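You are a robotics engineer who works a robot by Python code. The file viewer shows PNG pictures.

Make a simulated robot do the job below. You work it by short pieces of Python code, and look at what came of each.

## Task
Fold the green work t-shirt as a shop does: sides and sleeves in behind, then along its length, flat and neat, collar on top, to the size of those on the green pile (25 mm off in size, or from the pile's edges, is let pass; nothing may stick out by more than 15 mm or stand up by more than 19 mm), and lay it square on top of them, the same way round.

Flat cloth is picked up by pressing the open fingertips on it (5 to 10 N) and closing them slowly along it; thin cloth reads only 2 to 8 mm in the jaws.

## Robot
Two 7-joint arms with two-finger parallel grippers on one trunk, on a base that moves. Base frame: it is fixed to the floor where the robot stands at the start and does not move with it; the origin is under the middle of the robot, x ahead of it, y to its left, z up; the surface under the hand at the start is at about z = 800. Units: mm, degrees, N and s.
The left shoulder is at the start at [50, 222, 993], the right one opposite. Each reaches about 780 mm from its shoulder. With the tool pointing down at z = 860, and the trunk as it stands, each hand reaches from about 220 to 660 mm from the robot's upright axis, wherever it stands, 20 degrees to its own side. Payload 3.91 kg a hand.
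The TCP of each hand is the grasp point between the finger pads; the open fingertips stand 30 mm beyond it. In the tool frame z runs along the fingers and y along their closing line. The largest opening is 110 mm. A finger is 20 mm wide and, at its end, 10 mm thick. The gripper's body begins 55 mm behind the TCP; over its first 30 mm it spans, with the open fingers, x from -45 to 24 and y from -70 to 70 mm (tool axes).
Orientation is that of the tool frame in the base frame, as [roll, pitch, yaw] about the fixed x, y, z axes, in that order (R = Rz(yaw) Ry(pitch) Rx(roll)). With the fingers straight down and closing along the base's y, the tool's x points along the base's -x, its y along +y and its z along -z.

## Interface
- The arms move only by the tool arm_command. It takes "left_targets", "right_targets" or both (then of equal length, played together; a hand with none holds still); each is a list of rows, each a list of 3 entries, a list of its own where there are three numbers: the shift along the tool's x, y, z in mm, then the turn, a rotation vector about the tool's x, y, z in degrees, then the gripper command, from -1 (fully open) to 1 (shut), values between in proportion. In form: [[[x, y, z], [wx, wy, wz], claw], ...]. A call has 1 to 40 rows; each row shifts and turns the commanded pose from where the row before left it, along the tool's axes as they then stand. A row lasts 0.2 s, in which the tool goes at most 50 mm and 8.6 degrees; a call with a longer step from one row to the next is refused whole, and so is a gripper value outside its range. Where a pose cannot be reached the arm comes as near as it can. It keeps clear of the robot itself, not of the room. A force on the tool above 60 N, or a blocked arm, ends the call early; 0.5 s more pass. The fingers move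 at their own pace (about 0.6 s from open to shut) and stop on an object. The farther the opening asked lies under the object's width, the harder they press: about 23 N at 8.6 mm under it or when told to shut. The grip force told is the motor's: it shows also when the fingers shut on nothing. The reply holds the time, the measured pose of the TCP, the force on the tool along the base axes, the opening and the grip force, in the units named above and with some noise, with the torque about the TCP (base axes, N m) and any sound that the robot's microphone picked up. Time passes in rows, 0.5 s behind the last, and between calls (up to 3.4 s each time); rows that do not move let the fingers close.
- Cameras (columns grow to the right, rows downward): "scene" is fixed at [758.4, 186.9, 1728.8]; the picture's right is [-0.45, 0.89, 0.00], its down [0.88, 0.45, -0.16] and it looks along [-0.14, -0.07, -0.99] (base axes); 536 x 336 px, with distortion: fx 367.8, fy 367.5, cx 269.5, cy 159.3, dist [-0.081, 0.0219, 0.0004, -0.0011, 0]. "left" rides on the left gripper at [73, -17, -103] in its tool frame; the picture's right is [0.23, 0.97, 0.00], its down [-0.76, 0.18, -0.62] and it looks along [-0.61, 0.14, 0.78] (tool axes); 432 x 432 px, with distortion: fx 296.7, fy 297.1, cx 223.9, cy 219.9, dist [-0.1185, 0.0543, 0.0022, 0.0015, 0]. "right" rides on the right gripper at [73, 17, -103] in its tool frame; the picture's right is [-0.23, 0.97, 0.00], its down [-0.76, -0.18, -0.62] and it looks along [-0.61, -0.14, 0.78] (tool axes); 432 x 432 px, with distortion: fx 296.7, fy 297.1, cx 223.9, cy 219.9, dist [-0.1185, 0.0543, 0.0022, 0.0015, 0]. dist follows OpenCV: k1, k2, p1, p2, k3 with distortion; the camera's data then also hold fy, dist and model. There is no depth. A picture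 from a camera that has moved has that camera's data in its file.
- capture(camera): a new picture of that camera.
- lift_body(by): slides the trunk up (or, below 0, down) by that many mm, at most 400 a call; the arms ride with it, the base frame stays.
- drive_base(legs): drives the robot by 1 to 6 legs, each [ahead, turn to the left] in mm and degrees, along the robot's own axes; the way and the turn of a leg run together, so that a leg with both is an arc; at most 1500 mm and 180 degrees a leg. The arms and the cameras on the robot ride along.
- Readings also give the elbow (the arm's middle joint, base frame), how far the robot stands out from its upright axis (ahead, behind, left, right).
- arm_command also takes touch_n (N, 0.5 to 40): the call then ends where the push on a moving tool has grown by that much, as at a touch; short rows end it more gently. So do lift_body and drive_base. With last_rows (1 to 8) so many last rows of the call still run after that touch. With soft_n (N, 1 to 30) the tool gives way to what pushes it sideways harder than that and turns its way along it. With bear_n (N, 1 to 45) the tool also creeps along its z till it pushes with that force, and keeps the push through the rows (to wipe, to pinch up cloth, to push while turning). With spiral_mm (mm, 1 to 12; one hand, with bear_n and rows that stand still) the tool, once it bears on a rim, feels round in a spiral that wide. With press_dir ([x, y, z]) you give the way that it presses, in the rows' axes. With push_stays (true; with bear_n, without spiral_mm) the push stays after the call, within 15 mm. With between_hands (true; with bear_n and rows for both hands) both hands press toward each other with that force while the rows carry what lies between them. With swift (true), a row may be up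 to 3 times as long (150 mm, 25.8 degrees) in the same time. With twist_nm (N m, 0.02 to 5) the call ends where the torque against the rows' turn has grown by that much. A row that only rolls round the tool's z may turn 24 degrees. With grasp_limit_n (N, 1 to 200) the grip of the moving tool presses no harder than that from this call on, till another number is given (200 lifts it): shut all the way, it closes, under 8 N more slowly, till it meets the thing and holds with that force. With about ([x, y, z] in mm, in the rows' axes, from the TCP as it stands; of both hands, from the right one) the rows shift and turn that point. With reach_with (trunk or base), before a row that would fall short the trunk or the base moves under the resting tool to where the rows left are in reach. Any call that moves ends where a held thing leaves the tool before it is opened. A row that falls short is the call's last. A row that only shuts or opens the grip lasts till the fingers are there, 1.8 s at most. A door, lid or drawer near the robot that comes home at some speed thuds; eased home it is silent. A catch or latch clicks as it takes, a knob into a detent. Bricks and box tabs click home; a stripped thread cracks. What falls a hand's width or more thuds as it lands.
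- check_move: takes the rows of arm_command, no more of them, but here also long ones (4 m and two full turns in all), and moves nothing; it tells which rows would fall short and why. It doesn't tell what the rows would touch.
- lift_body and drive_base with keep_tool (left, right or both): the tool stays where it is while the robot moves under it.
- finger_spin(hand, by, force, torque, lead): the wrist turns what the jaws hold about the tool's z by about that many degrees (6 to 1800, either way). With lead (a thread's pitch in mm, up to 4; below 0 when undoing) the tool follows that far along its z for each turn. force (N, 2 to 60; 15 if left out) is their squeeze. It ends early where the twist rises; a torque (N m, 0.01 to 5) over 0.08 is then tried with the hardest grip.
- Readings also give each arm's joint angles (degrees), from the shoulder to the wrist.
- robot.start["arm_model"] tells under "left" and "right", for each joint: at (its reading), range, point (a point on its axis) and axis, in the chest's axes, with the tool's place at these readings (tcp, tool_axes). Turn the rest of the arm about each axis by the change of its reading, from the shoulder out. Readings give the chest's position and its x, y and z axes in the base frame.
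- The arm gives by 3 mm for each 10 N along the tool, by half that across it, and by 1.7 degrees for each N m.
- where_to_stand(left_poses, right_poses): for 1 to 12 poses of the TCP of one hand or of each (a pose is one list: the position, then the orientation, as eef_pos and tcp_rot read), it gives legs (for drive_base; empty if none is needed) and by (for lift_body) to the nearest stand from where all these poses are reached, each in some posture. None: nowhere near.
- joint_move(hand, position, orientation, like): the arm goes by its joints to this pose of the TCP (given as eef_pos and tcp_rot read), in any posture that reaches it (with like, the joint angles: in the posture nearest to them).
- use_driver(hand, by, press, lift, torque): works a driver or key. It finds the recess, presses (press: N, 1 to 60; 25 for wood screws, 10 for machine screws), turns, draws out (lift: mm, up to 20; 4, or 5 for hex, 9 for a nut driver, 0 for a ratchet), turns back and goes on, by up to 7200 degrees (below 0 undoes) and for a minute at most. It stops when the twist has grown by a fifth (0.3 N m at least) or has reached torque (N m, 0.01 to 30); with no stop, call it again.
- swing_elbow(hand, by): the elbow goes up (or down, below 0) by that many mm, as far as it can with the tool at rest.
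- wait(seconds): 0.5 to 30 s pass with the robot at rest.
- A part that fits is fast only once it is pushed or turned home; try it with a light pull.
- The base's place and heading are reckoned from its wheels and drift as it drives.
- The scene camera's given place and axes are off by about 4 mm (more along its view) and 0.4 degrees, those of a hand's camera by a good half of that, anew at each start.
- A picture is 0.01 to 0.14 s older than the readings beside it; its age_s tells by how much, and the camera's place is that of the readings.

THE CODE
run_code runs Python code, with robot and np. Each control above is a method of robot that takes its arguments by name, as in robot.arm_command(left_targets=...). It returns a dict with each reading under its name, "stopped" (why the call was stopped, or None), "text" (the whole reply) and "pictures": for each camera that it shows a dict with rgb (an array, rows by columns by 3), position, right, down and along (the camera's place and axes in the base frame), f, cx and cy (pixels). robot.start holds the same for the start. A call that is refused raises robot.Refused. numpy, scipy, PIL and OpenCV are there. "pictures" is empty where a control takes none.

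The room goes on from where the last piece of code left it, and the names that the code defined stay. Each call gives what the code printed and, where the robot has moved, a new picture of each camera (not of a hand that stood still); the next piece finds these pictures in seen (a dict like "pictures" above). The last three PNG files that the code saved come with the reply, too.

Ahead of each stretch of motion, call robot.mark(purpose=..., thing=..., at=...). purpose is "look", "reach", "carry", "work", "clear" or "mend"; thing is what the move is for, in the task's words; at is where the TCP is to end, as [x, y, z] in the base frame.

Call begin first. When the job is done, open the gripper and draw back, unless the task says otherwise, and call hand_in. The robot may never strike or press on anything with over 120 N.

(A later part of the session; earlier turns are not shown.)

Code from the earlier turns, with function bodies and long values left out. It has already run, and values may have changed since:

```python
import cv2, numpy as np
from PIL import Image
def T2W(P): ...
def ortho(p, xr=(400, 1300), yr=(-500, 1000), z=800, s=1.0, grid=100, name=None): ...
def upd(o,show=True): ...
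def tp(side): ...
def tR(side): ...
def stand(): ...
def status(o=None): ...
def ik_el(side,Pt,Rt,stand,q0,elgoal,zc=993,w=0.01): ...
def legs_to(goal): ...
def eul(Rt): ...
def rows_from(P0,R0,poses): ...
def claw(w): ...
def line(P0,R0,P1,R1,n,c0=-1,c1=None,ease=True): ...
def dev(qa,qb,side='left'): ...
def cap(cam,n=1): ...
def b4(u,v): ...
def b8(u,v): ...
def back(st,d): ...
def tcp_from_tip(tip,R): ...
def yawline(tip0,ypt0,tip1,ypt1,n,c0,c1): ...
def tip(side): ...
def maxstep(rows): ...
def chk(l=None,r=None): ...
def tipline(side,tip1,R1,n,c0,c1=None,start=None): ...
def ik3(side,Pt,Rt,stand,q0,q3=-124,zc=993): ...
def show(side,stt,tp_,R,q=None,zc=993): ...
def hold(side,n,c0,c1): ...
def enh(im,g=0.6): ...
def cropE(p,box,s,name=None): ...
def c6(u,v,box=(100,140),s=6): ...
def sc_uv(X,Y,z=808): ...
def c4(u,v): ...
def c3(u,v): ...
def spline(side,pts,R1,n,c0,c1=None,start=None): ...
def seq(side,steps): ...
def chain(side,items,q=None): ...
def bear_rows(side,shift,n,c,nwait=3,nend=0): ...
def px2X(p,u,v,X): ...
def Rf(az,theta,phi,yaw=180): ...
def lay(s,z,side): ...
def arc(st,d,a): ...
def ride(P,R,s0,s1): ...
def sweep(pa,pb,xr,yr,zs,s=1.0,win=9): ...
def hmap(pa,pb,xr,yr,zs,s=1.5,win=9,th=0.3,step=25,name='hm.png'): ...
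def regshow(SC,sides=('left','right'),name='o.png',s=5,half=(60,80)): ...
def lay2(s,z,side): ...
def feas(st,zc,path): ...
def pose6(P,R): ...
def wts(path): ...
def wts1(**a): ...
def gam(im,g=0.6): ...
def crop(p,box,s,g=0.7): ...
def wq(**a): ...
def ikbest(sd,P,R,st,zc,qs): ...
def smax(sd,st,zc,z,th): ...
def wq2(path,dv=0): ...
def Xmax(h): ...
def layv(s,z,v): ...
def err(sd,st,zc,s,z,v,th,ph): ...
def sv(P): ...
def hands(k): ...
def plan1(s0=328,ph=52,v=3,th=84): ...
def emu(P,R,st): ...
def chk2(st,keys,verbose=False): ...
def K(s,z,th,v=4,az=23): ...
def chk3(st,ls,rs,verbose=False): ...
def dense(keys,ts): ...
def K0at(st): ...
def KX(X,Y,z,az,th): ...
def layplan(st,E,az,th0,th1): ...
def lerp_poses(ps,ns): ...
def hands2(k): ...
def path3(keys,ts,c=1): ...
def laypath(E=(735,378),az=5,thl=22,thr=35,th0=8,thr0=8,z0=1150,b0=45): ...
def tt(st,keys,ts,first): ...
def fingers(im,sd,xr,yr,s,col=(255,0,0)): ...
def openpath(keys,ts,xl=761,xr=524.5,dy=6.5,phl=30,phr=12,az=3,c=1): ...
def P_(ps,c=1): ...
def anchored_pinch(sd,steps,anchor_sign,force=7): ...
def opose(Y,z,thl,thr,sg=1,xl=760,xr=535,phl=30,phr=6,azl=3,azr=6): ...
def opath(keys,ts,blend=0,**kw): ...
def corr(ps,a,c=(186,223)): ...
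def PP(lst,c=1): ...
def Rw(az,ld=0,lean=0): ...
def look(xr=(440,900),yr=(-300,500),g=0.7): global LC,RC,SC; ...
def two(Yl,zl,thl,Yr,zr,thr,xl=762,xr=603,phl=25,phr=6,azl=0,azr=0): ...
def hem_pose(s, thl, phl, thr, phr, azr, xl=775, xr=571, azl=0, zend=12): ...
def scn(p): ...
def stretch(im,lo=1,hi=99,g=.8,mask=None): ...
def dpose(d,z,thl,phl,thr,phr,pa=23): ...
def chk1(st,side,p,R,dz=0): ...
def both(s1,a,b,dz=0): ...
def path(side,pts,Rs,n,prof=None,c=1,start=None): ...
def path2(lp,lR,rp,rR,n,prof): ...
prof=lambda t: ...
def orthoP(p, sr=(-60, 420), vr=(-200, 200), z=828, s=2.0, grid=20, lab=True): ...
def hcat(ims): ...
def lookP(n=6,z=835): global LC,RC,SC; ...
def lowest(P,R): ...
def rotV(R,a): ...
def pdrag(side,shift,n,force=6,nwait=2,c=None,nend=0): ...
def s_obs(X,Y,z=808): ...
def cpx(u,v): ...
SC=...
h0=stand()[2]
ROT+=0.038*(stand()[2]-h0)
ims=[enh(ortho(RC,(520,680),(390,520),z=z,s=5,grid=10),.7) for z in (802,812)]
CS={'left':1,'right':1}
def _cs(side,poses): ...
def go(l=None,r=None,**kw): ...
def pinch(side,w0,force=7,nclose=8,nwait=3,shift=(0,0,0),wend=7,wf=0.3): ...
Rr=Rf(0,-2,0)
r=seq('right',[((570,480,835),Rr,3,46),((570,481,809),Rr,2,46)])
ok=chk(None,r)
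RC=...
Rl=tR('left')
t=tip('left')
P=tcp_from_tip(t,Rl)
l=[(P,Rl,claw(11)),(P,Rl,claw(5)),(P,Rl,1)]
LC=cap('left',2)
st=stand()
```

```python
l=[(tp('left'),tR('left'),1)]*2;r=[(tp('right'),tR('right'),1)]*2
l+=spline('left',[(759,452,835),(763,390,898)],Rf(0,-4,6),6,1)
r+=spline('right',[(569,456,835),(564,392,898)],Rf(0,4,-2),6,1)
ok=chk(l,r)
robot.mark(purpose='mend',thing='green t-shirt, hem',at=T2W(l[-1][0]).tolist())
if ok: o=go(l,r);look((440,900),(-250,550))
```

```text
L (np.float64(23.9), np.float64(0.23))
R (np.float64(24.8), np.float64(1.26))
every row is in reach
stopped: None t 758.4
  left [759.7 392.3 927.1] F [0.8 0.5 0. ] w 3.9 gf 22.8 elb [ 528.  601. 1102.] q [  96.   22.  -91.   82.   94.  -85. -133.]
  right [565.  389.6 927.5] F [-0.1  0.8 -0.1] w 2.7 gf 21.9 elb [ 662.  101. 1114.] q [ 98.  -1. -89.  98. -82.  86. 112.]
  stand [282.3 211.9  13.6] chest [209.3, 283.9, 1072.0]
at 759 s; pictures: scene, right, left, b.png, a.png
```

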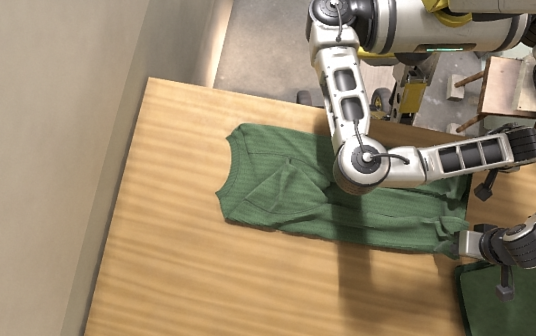

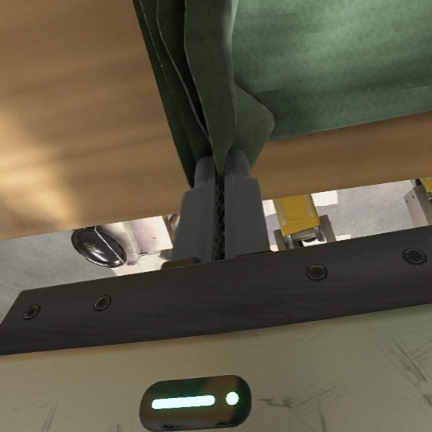

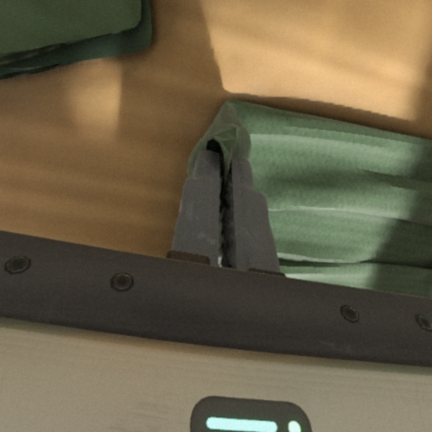

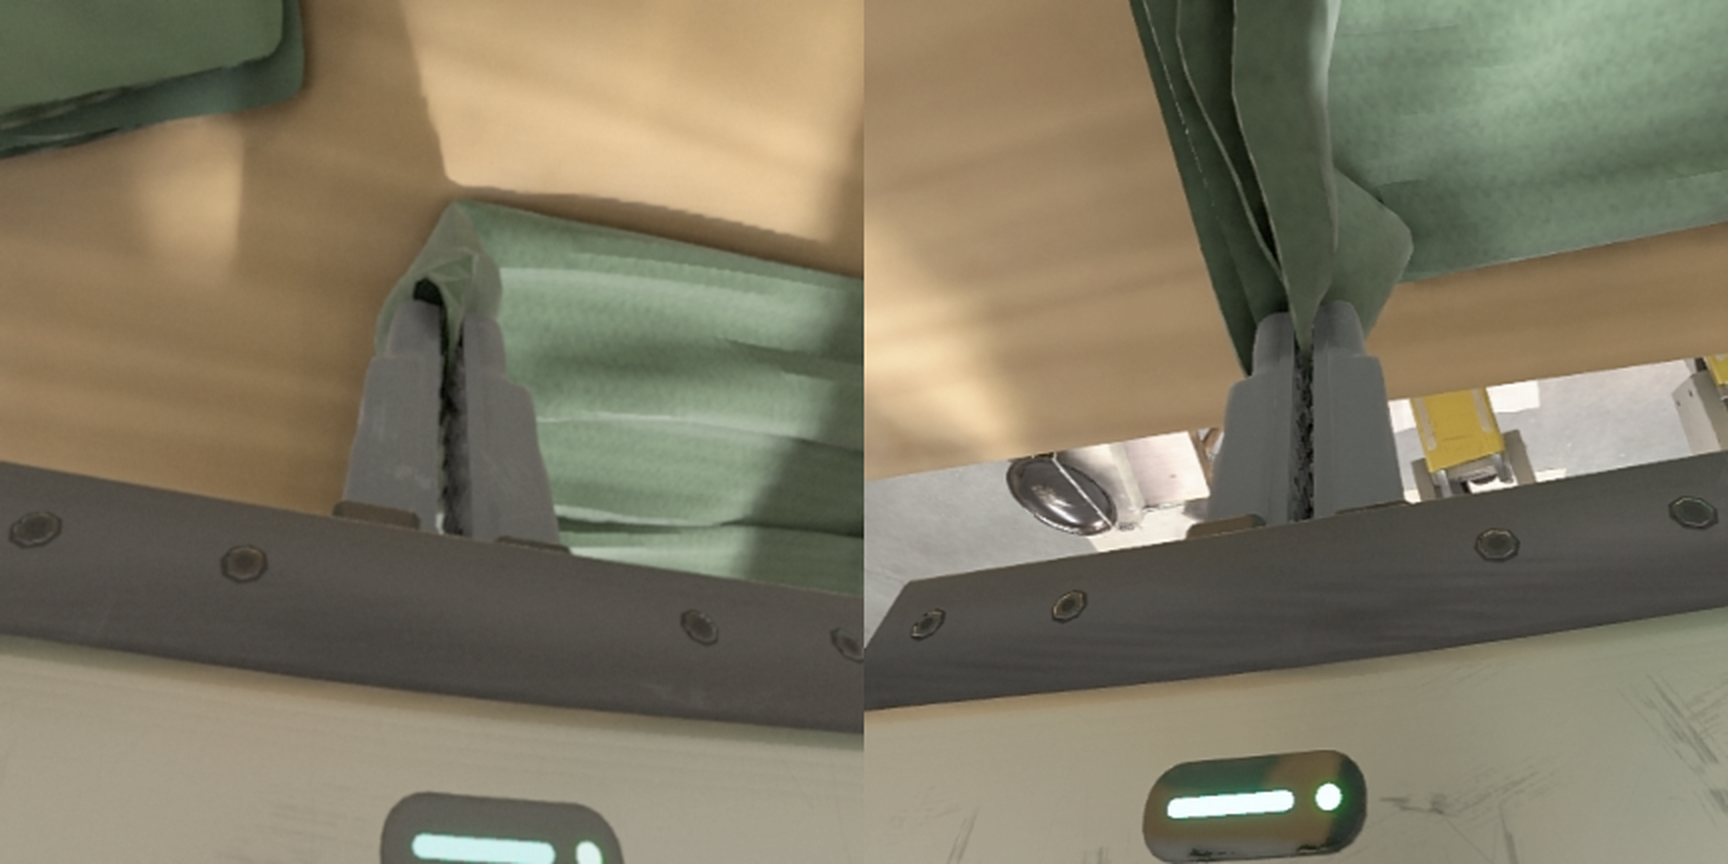

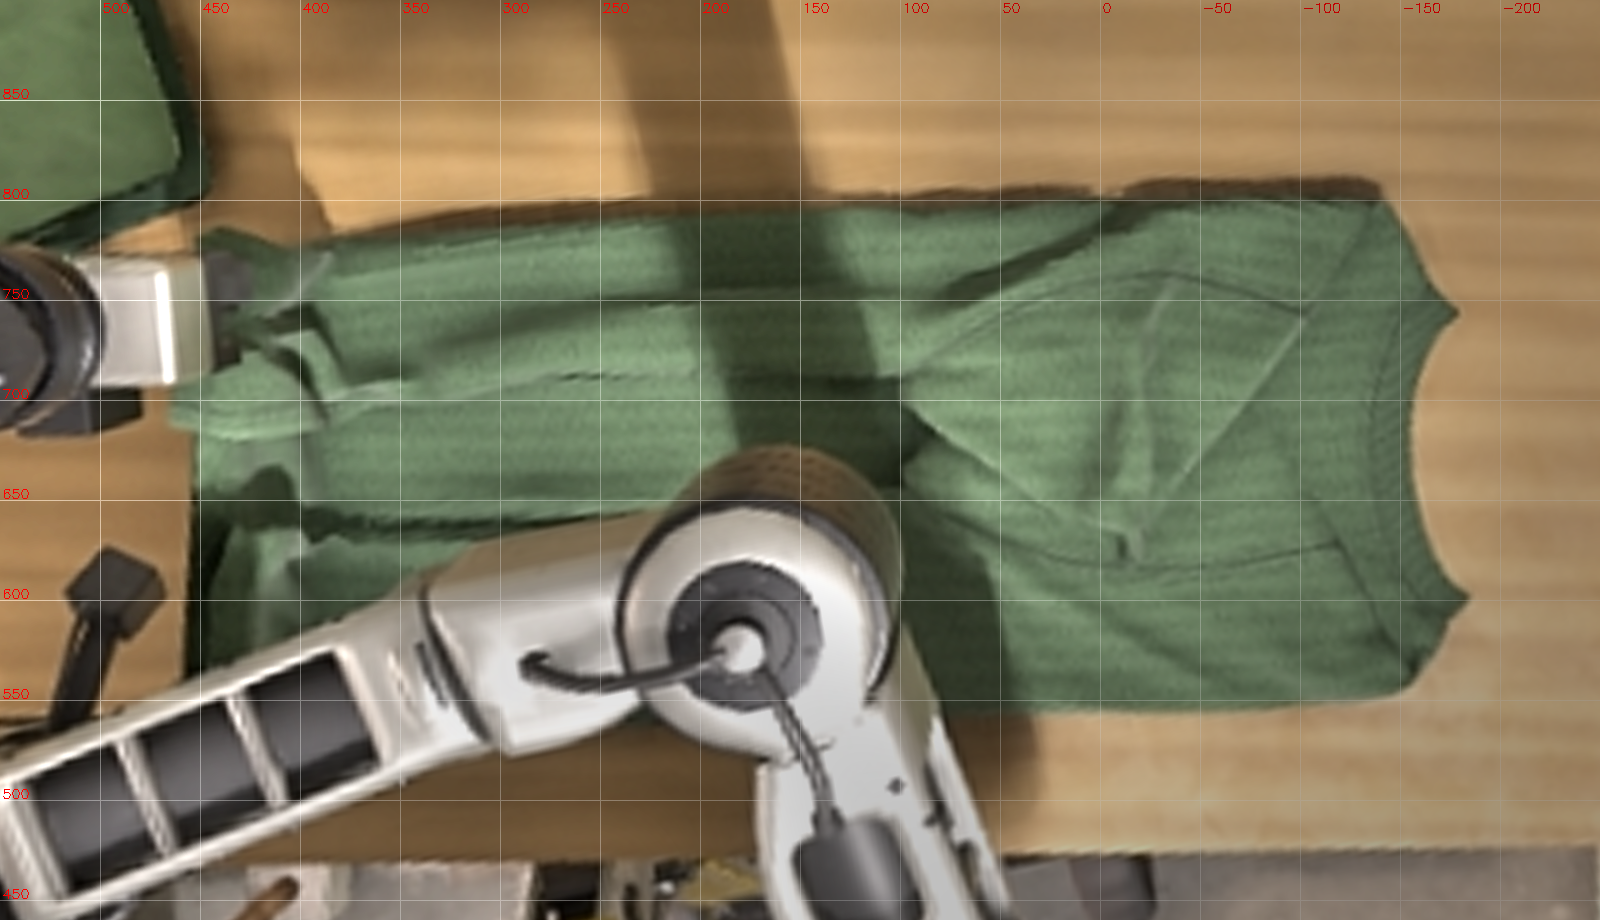

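```python
st=stand()
for Y,z in [(200,1075),(185,1085)]:
  for thl,thr in [(-12,8),(-18,12)]:
    print(Y,thl,thr,[(h,both(np.array([st[0]-(13-h)*0.2,st[1],h]),(np.array([770,Y,z+0.]),Rf(0,thl,8)),(np.array([565,Y,z+0.]),Rf(0,thr,-4)))) for h in (13,0,-15,-30,-38,-42)])
for h in (-32,-36,-40,-44):
    s1=np.array([272,212,h])
    print(h,Xmax(h).round(),[both(s1,(np.array([772,-136,803.]),Rf(0,th,phl)),(np.array([576,-148,803.]),Rf(0,th,phr))) for th,phl,phr in [(6,8,0),(6,14,4),(3,14,4),(6,20,10)]])
```

```text
200 -12 8 [(13, 'ok'), (0, 'ok'), (-15, 'ok'), (-30, 'ok'), (-38, 'ok'), (-42, 'ok')]
200 -18 12 [(13, 'ok'), (0, 'ok'), (-15, 'ok'), (-30, 'ok'), (-38, 'ok'), (-42, 'ok')]
185 -12 8 [(13, 'ok'), (0, 'ok'), (-15, 'ok'), (-30, 'ok'), (-38, 'ok'), (-42, 'ok')]
185 -18 12 [(13, 'ok'), (0, 'ok'), (-15, 'ok'), (-30, 'ok'), (-38, 'ok'), (-42, 'ok')]
-32 287.0 ['l32(t 2 at its e)', 'l22(t 2 at its e)', 'l13(t 2 at its e)', 'l13(t 2 at its e)']
-36 282.0 ['l17(arm is stret)', 'l7(t 2 at its e)', 'ok', 'ok']
-40 277.0 ['l4(arm is stret)', 'ok', 'ok', 'ok']
-44 273.0 ['ok', 'ok', 'ok', 'ok']
at 759 s; pictures: scene
```

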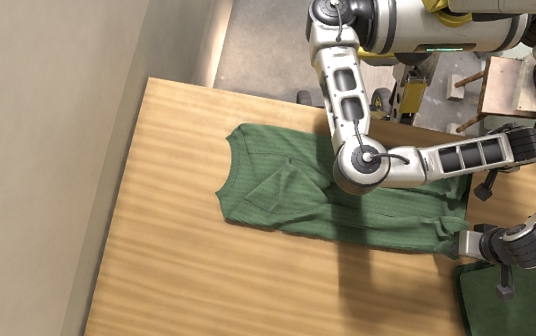

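```python
l=spline('left',[(766,295,988),(770,195,1080)],Rf(0,-12,8),8,1)
r=spline('right',[(564,297,988),(564,197,1080)],Rf(0,8,-4),8,1)
ok=chk(l,r)
robot.mark(purpose='mend',thing='green t-shirt, hem',at=T2W(l[-1][0]).tolist())
if ok:
    o=go(l,r);h0=stand()[2];print(arc(stand(),-14,-52))
    o=upd(robot.drive_base(legs=[[-14,-52]],keep_tool='both'));ROT+=0.038*(stand()[2]-h0);print(ROT,tip('left').round(1),tip('right').round(1))
    look((440,900),(-250,550));regshow(SC)
```

```text
L (np.float64(39.2), np.float64(1.2))
R (np.float64(39.8), np.float64(0.69))
every row is in reach
stopped: None t 760.8
  left [ 764.8  200.7 1108.7] F [-1.2  0.3 -1. ] w 3.9 gf 23.2 elb [ 551.  430. 1189.] q [ 113.  -11.  -78.   48.  104.  -96. -129.]
  right [ 568.2  192.9 1108.7] F [-0.6 -0.1  0.8] w 2.7 gf 21.1 elb [ 641.  -90. 1177.] q [113.  36. -66. 117. -52. 103. 107.]
  stand [282.3 211.9  13.6] chest [209.3, 283.9, 1071.2]
(np.float64(269.13250527096216), np.float64(214.84896796835125), -38.4)
stopped: None t 769.0
  left [ 764.6  182.3 1108.1] F [-0.4 -1.4 -1. ] w 3.9 gf 23.0 elb [ 717.  465. 1139.] q [ 116.   64.  -77.  105.  105. -108.  -96.]
  right [ 567.   181.8 1108.7] F [-0.9 -0.3  0. ] w 2.7 gf 21.9 elb [ 420.  -64. 1195.] q [115. -18. -68.  72. -62. 104.  62.]
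  stand [269.1 215.8 -40.5] chest [195.9, 282.4, 1071.8]
-1.0996 [ 768.5  176.1 1079. ] [ 564.9  186.1 1079.1]
at 769 s; pictures: scene, right, left, b.png, a.png, o.png
```

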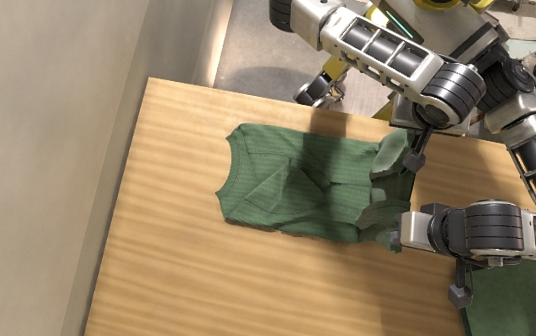

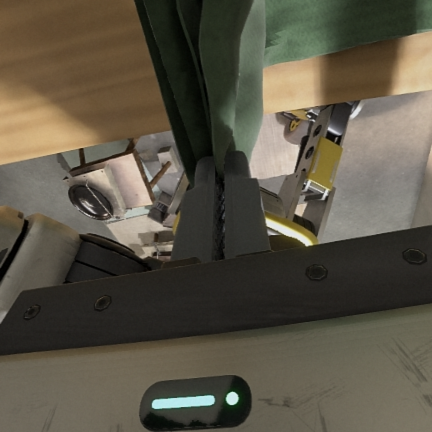

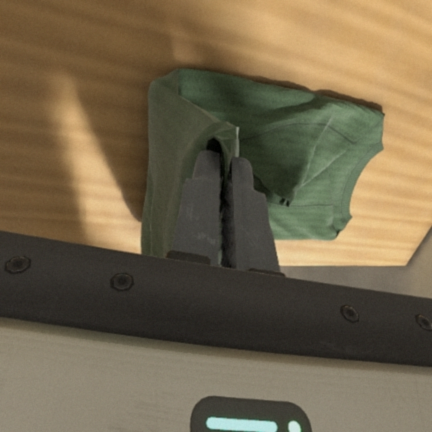

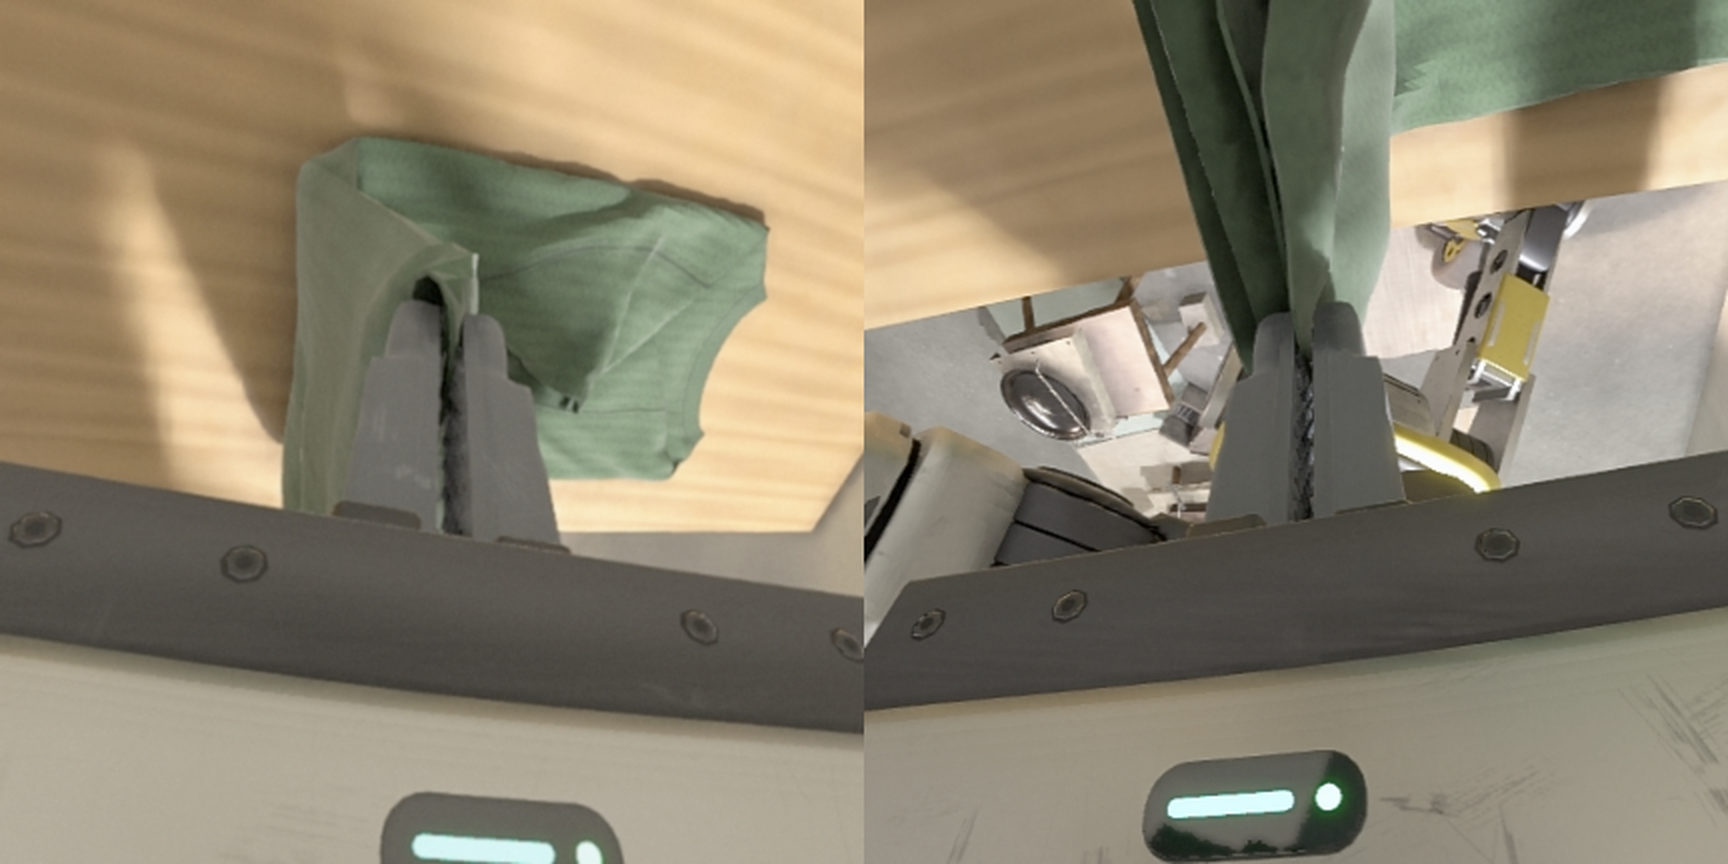

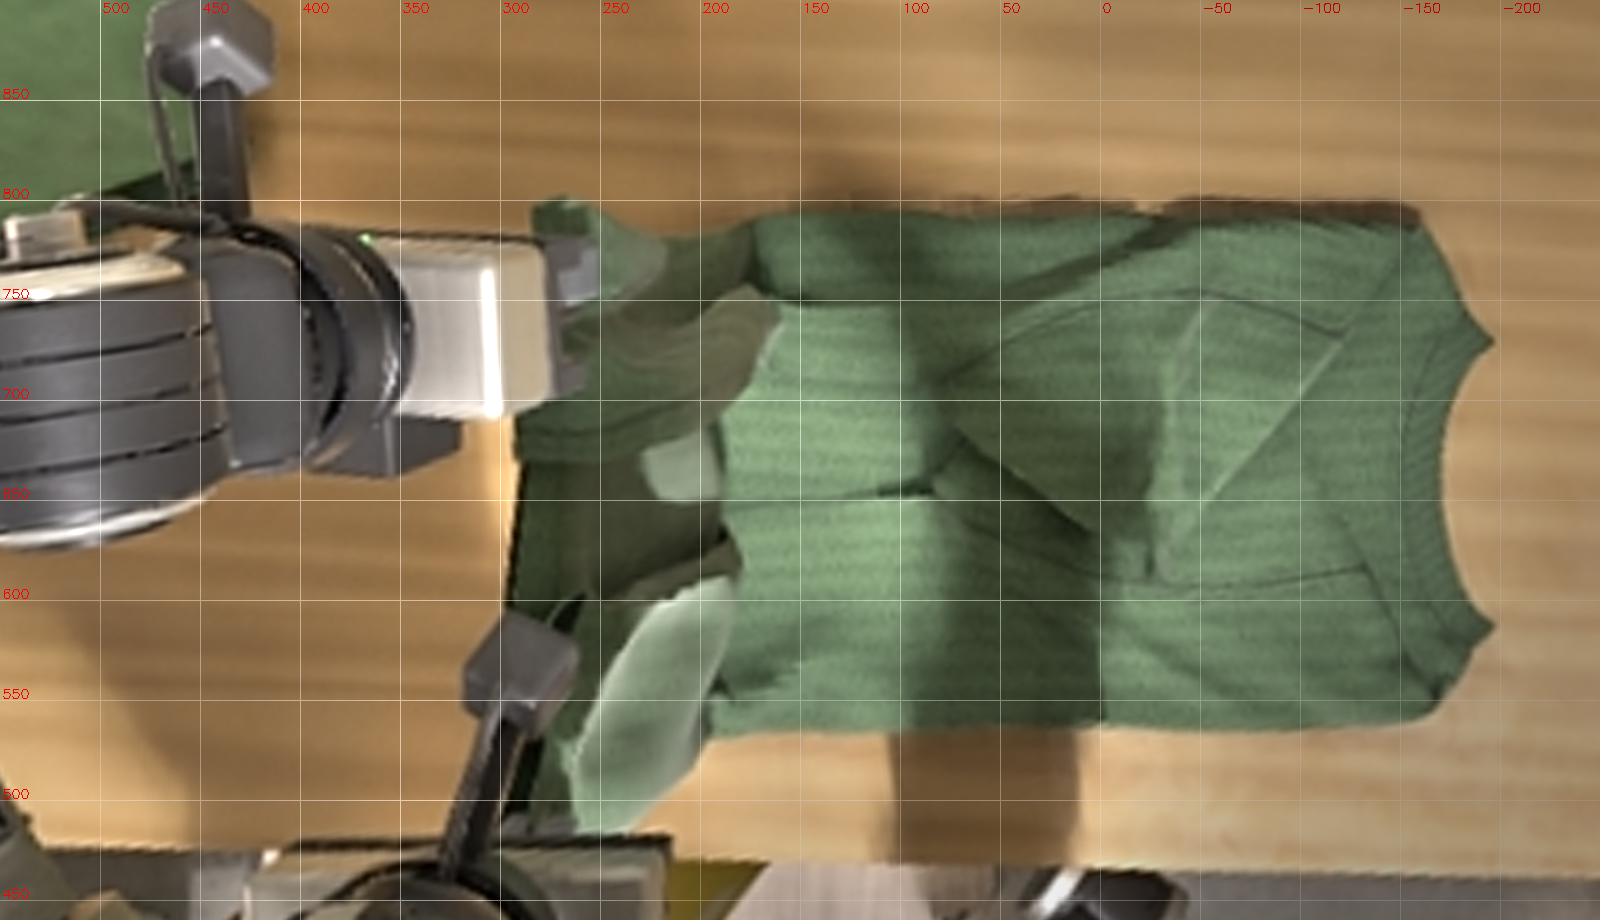

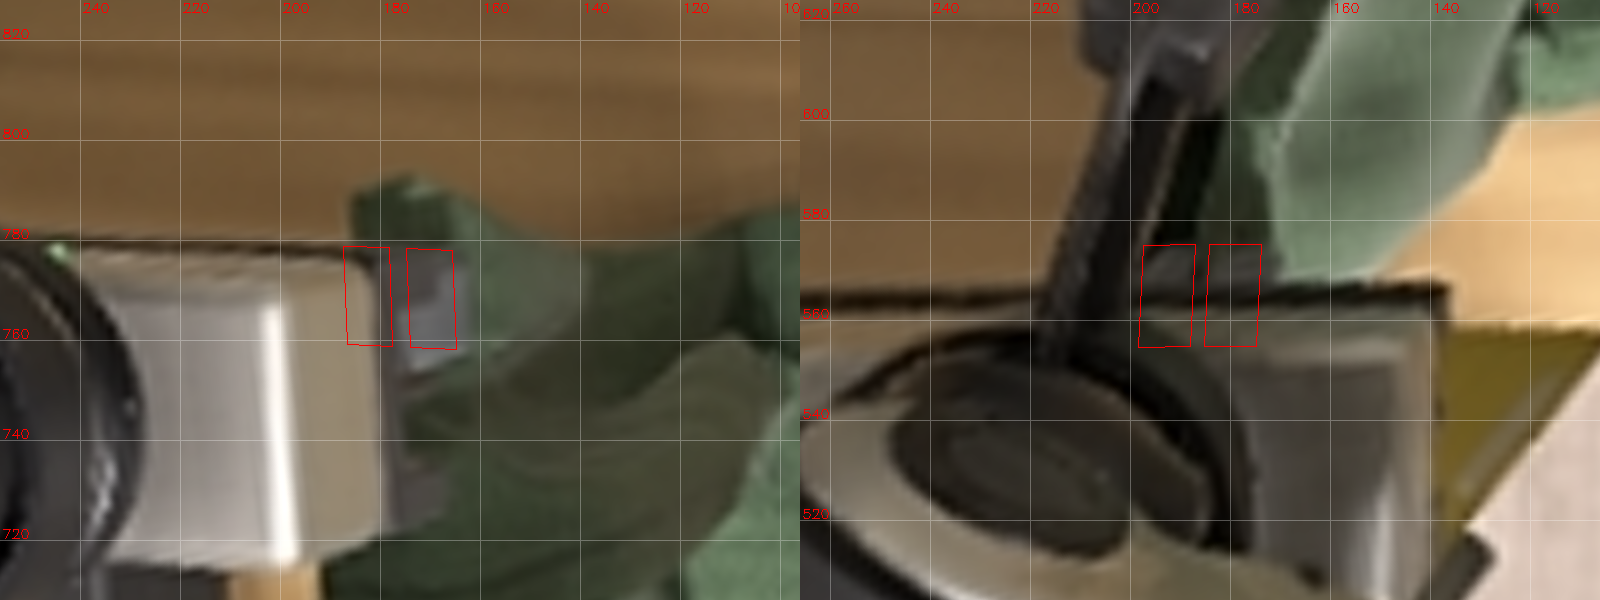

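```python
l=spline('left',[(768,140,1088),(767,45,1000),(766,-45,912),(766,-118,832)],Rf(0,6,14),16,1)
r=spline('right',[(563,142,1088),(562,45,1000),(561,-45,912),(560,-118,832)],Rf(0,16,2),16,1)
ok=chk(l,r)
robot.mark(purpose='mend',thing='green t-shirt, hem',at=T2W(l[-1][0]).tolist())
if ok: o=go(l,r);look((440,900),(-300,400))
```

```text
L (np.float64(33.7), np.float64(1.41))
R (np.float64(34.0), np.float64(0.76))
every row is in reach
stopped: None t 772.9
  left [ 758.5 -120.4  860.9] F [-0.4 -2.   0.3] w 3.9 gf 22.7 elb [ 660.  143. 1072.] q [  91.   -1. -100.   43.   83.  -88.  -96.]
  right [ 559.  -126.7  861.2] F [-1.   1.1 -0.3] w 2.7 gf 22.0 elb [ 276. -259. 1044.] q [ 84.  30. -87.  91. -81.  83.  20.]
  stand [269.1 215.8 -40.5] chest [195.8, 282.7, 1071.3]
at 773 s; pictures: scene, right, left, b.png, a.png
```

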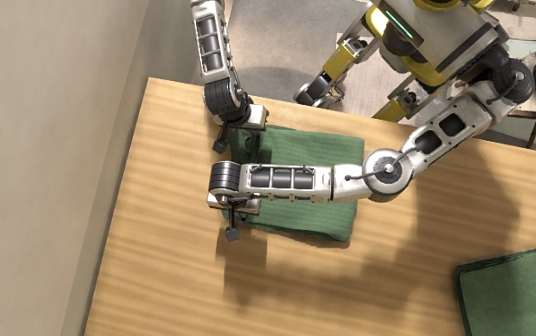

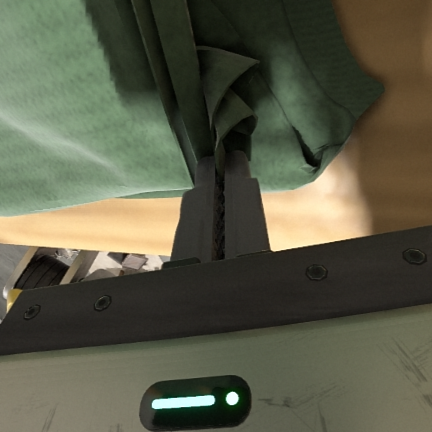

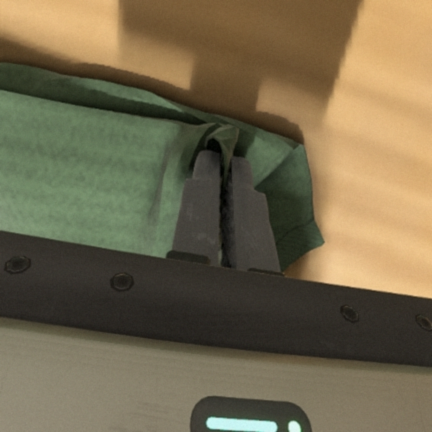

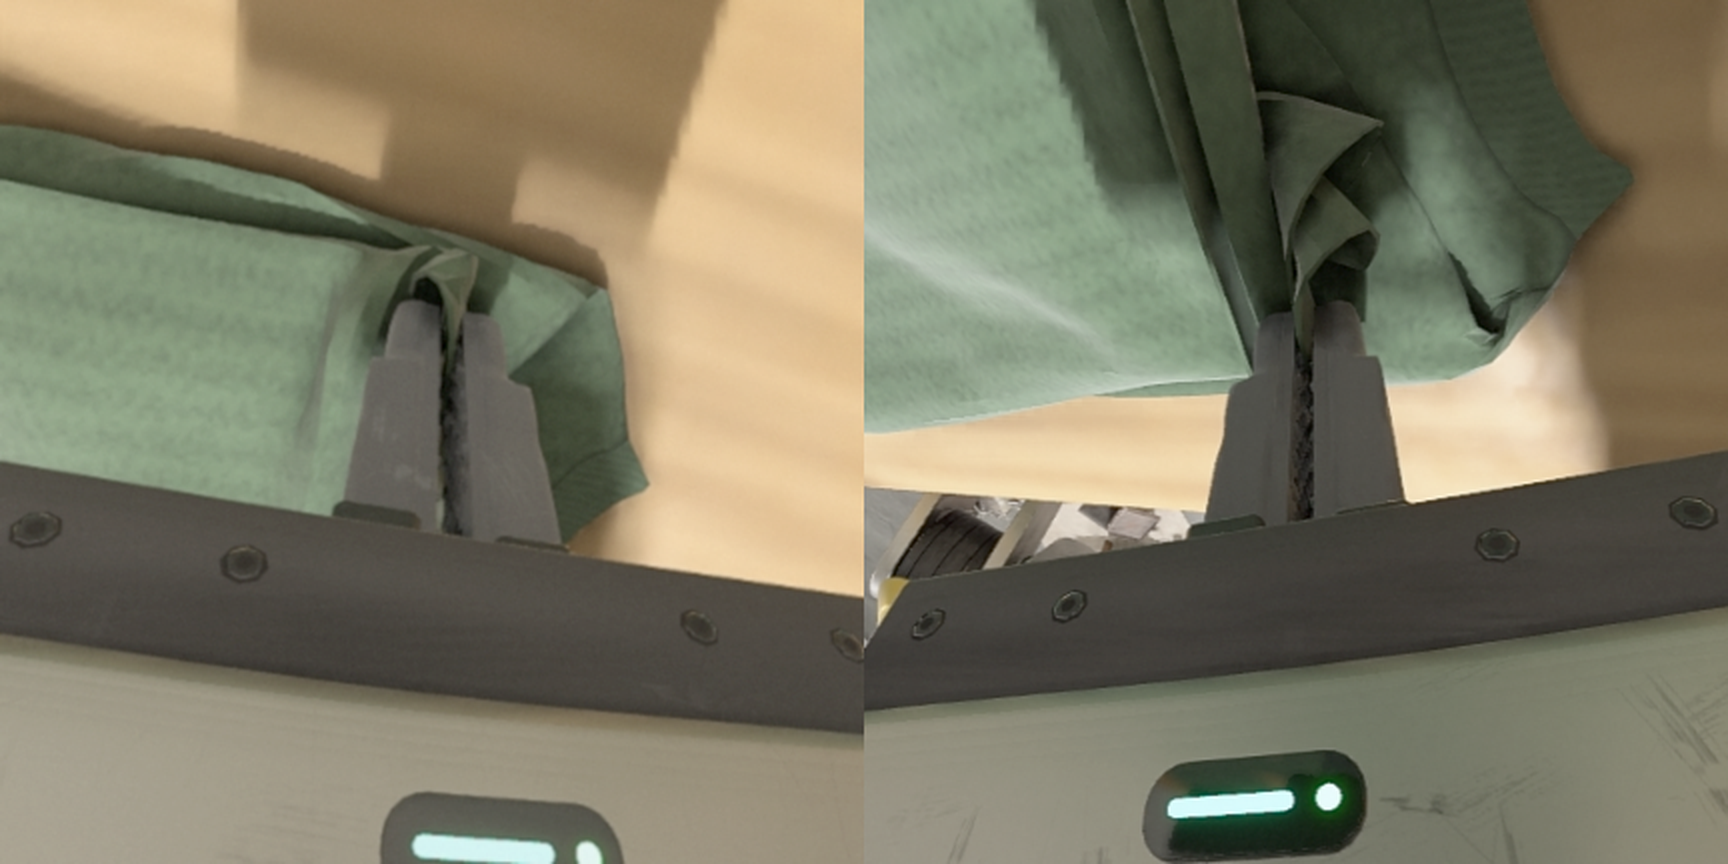

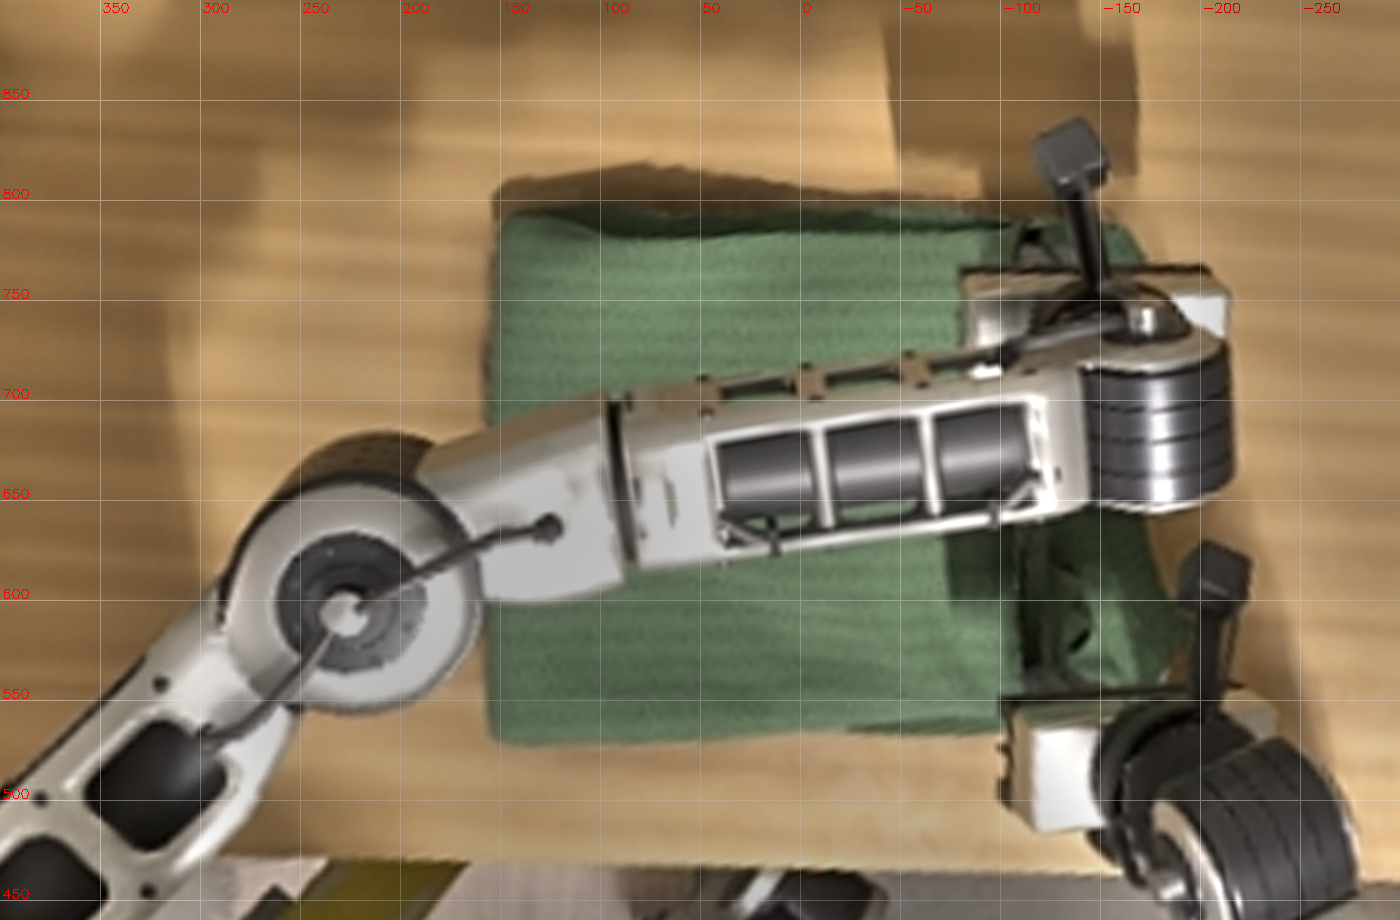

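```python
Rl=Rf(0,6,14);Rr=Rf(0,14,2)
l=seq('left',[((766,-121,818),Rl,1,0),((766,-125,818),Rl,2,26),((765,-136,852),Rl,3,52)])
r=seq('right',[((560,-121,818),Rr,1,0),((560,-125,818),Rr,2,26),((566,-146,856),Rf(0,6,4),3,52)])
ok=chk(l,r)
robot.mark(purpose='mend',thing='green t-shirt, hem',at=T2W(l[-1][0]).tolist())
LC0,RC0=LC,RC
if ok: o=go(l,r);look((440,900),(-300,400))
ims=[enh(ortho(LC,(700,820),(-210,-70),z=806,s=6,grid=10),.7),enh(ortho(RC,(510,630),(-210,-70),z=806,s=6,grid=10),.7)]
Image.fromarray(np.hstack(ims)).save('c.png')
```

```text
L (np.float64(14.4), np.float64(0.12))
R (np.float64(14.2), np.float64(2.75))
every row is in reach
stopped: None t 774.8
  left [ 757.7 -139.3  880.3] F [ 0.6 -2.5 -2.2] w 51.9 gf 0.0 elb [ 633.  119. 1076.] q [  91.   -8.  -98.   31.   83.  -90. -102.]
  right [ 563.8 -149.   885.9] F [ 0.4 -0.3 -0.4] w 52.3 gf 0.1 elb [ 276. -260. 1066.] q [ 89.  31. -88.  93. -87.  86.  22.]
  stand [269.1 215.8 -40.5] chest [195.9, 282.5, 1071.3]
at 775 s; pictures: scene, right, left, b.png, a.png, c.png
```

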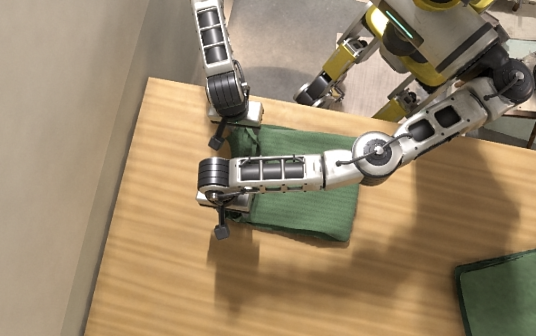

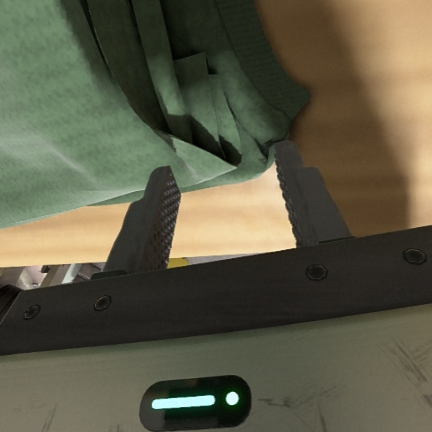

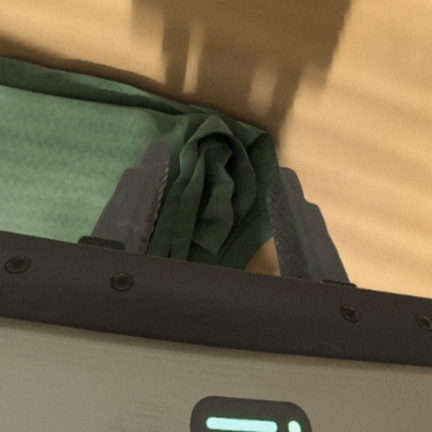

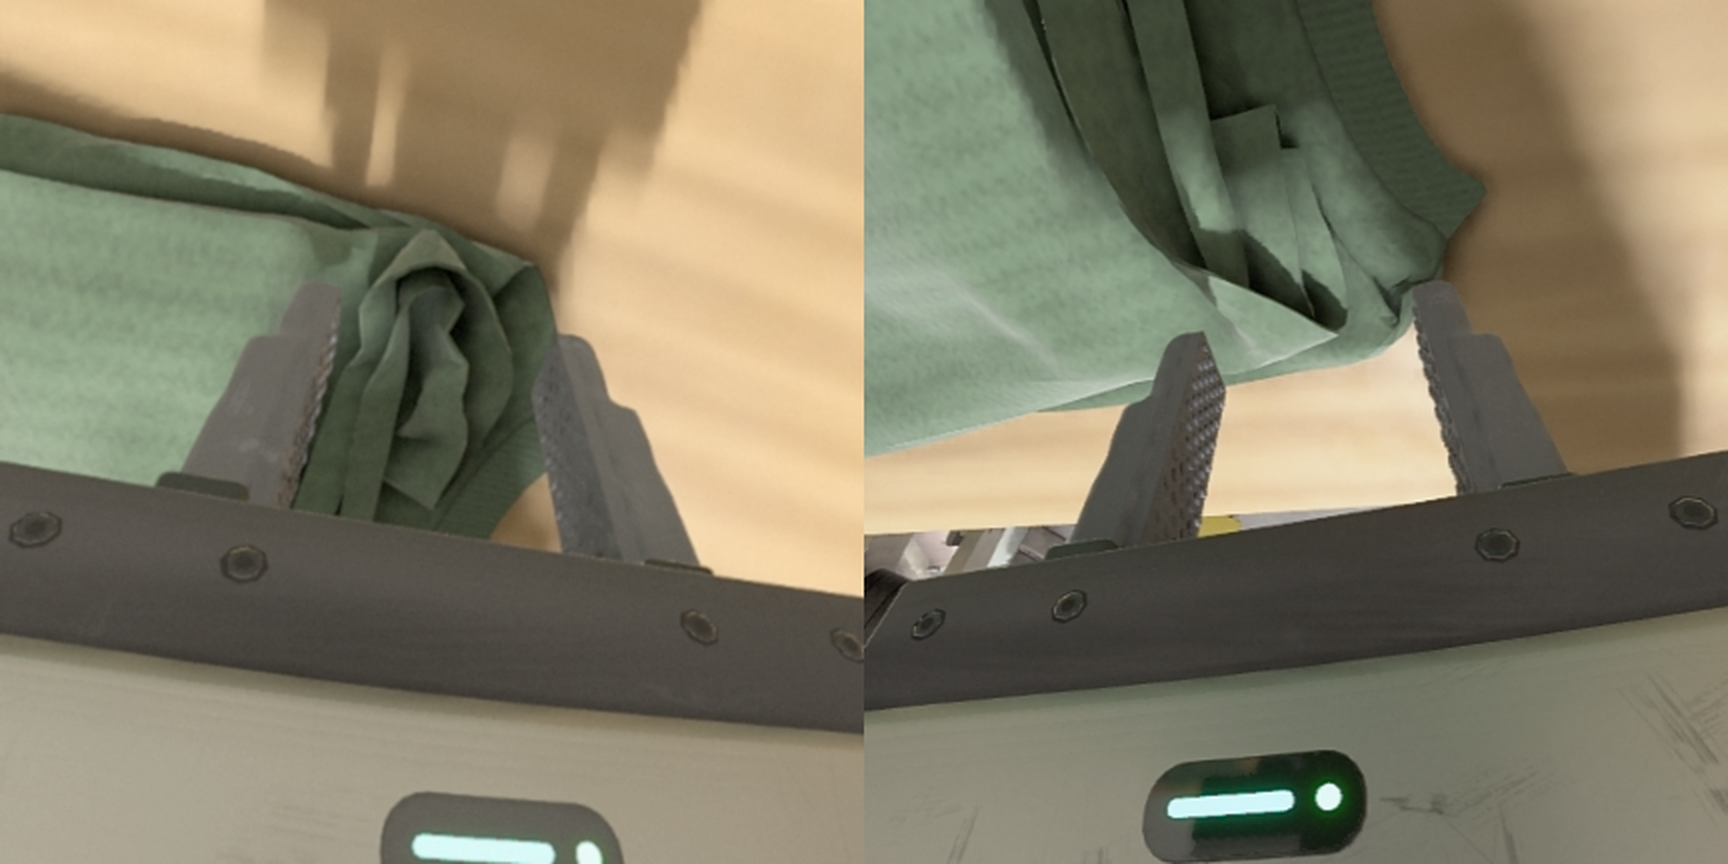

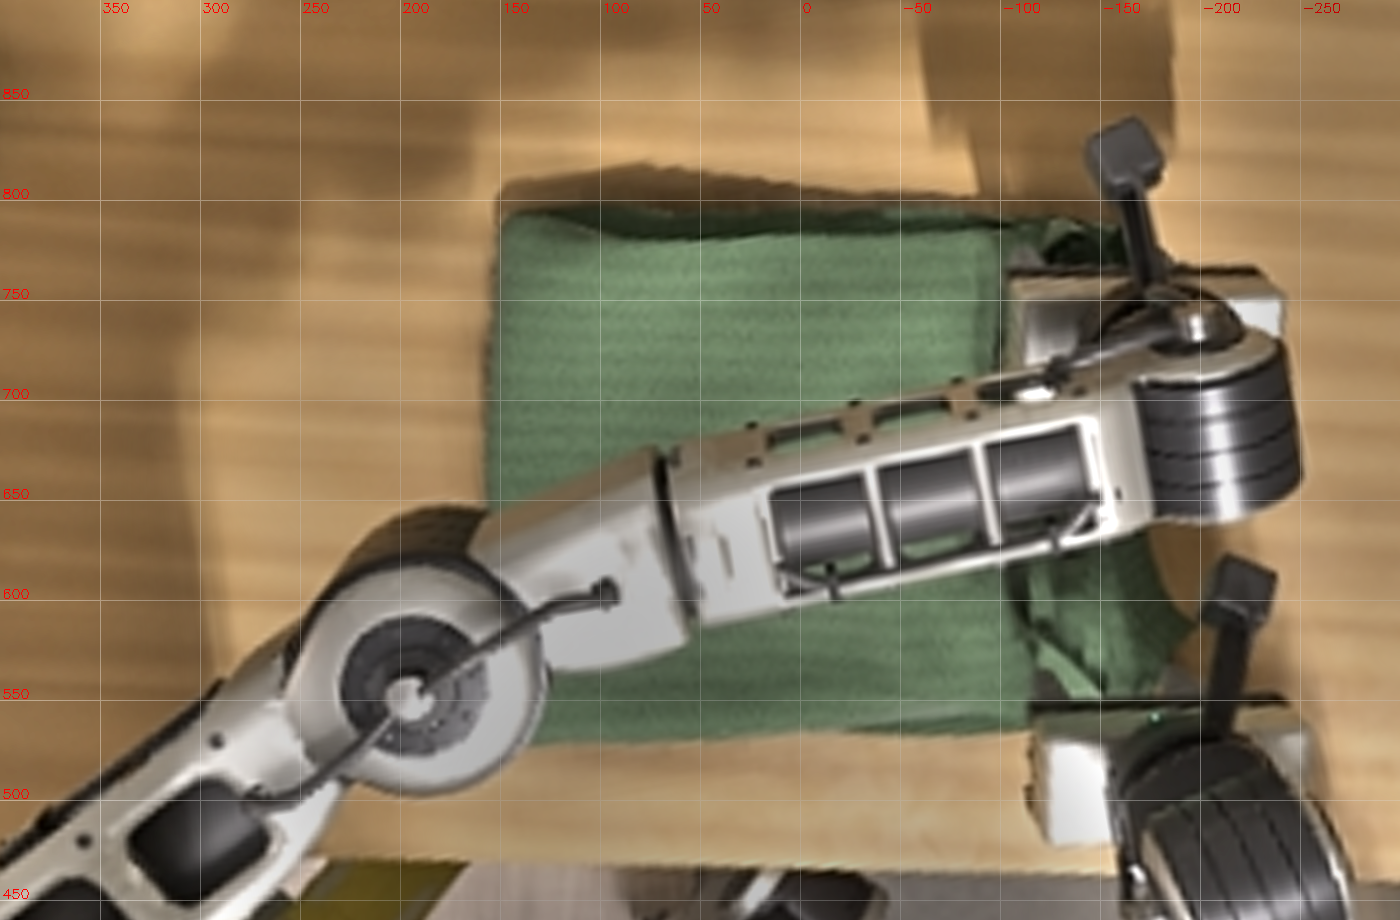

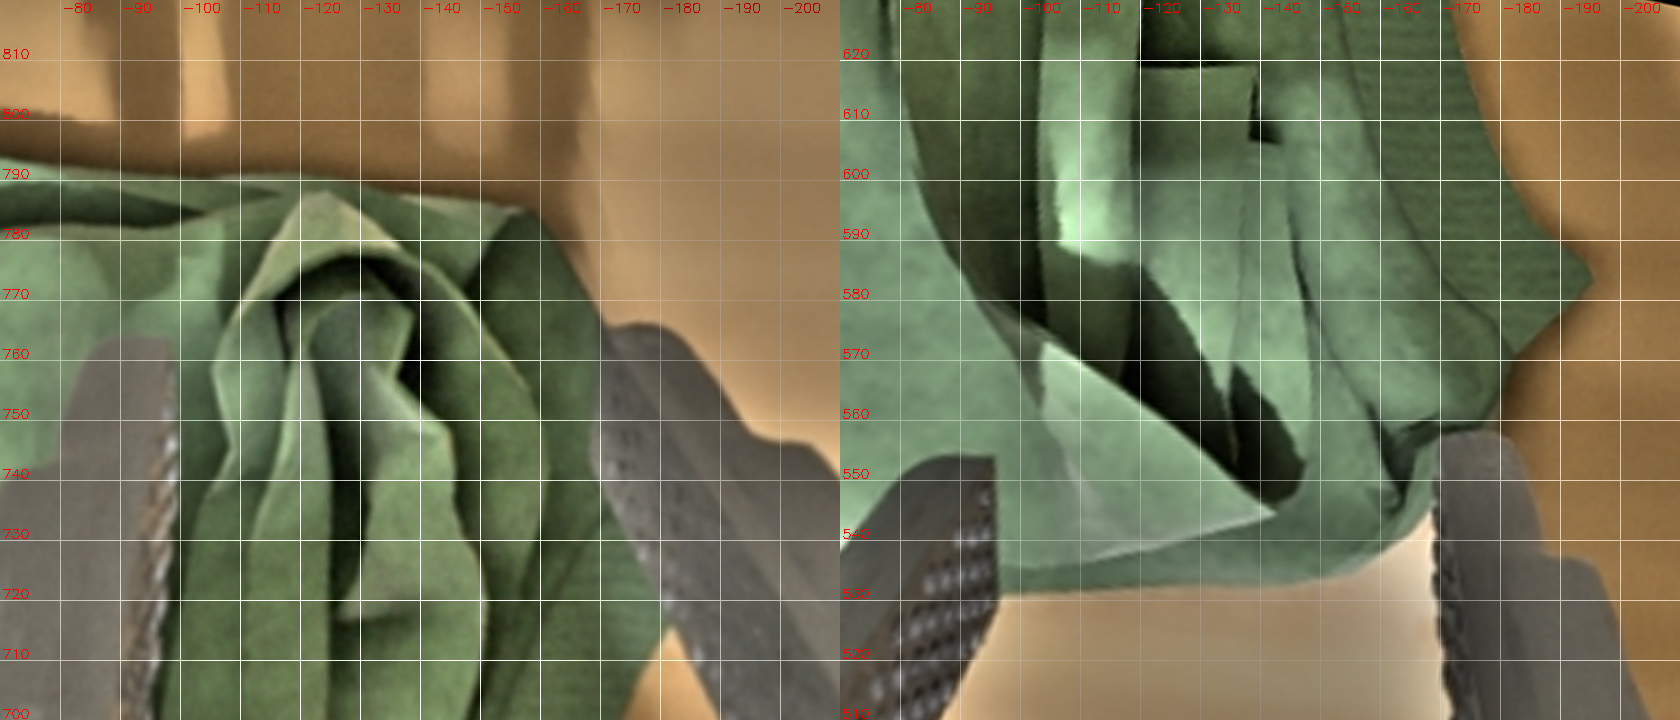

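```python
Rl=Rf(0,-6,10)
l=spline('left',[(768,-100,880),(772,20,895),(774,75,880)],Rl,8,claw(52),claw(30))
ok=chk(l,None)
robot.mark(purpose='mend',thing='green t-shirt, fold',at=T2W(l[-1][0]).tolist())
SC0=SC
if ok: o=go(l,None);look((440,900),(-300,400))
Z,C=hmap(LC,scn(SC0),(690,830),(-20,180),np.arange(798,860,1.5),s=2.6,win=25,step=14,name='hm.png')
```

```text
L (np.float64(35.4), np.float64(1.9))
every row is in reach
stopped: None t 777.8
  left [768.8  78.4 909.4] F [ 0.3 -3.2 -0.1] w 30.0 gf 0.1 elb [ 745.  388. 1092.] q [ 96.  51. -93. 106.  84. -85. -83.]
  right [ 563.9 -148.5  886. ] F [-0.6 -0.5  0.5] w 52.3 gf 0.2 elb [ 276. -260. 1066.] q [ 89.  31. -88.  93. -87.  85.  22.]
  stand [269.1 215.8 -40.5] chest [195.9, 282.7, 1071.6]
at 778 s; pictures: scene, left, b.png, a.png, hm.png
```

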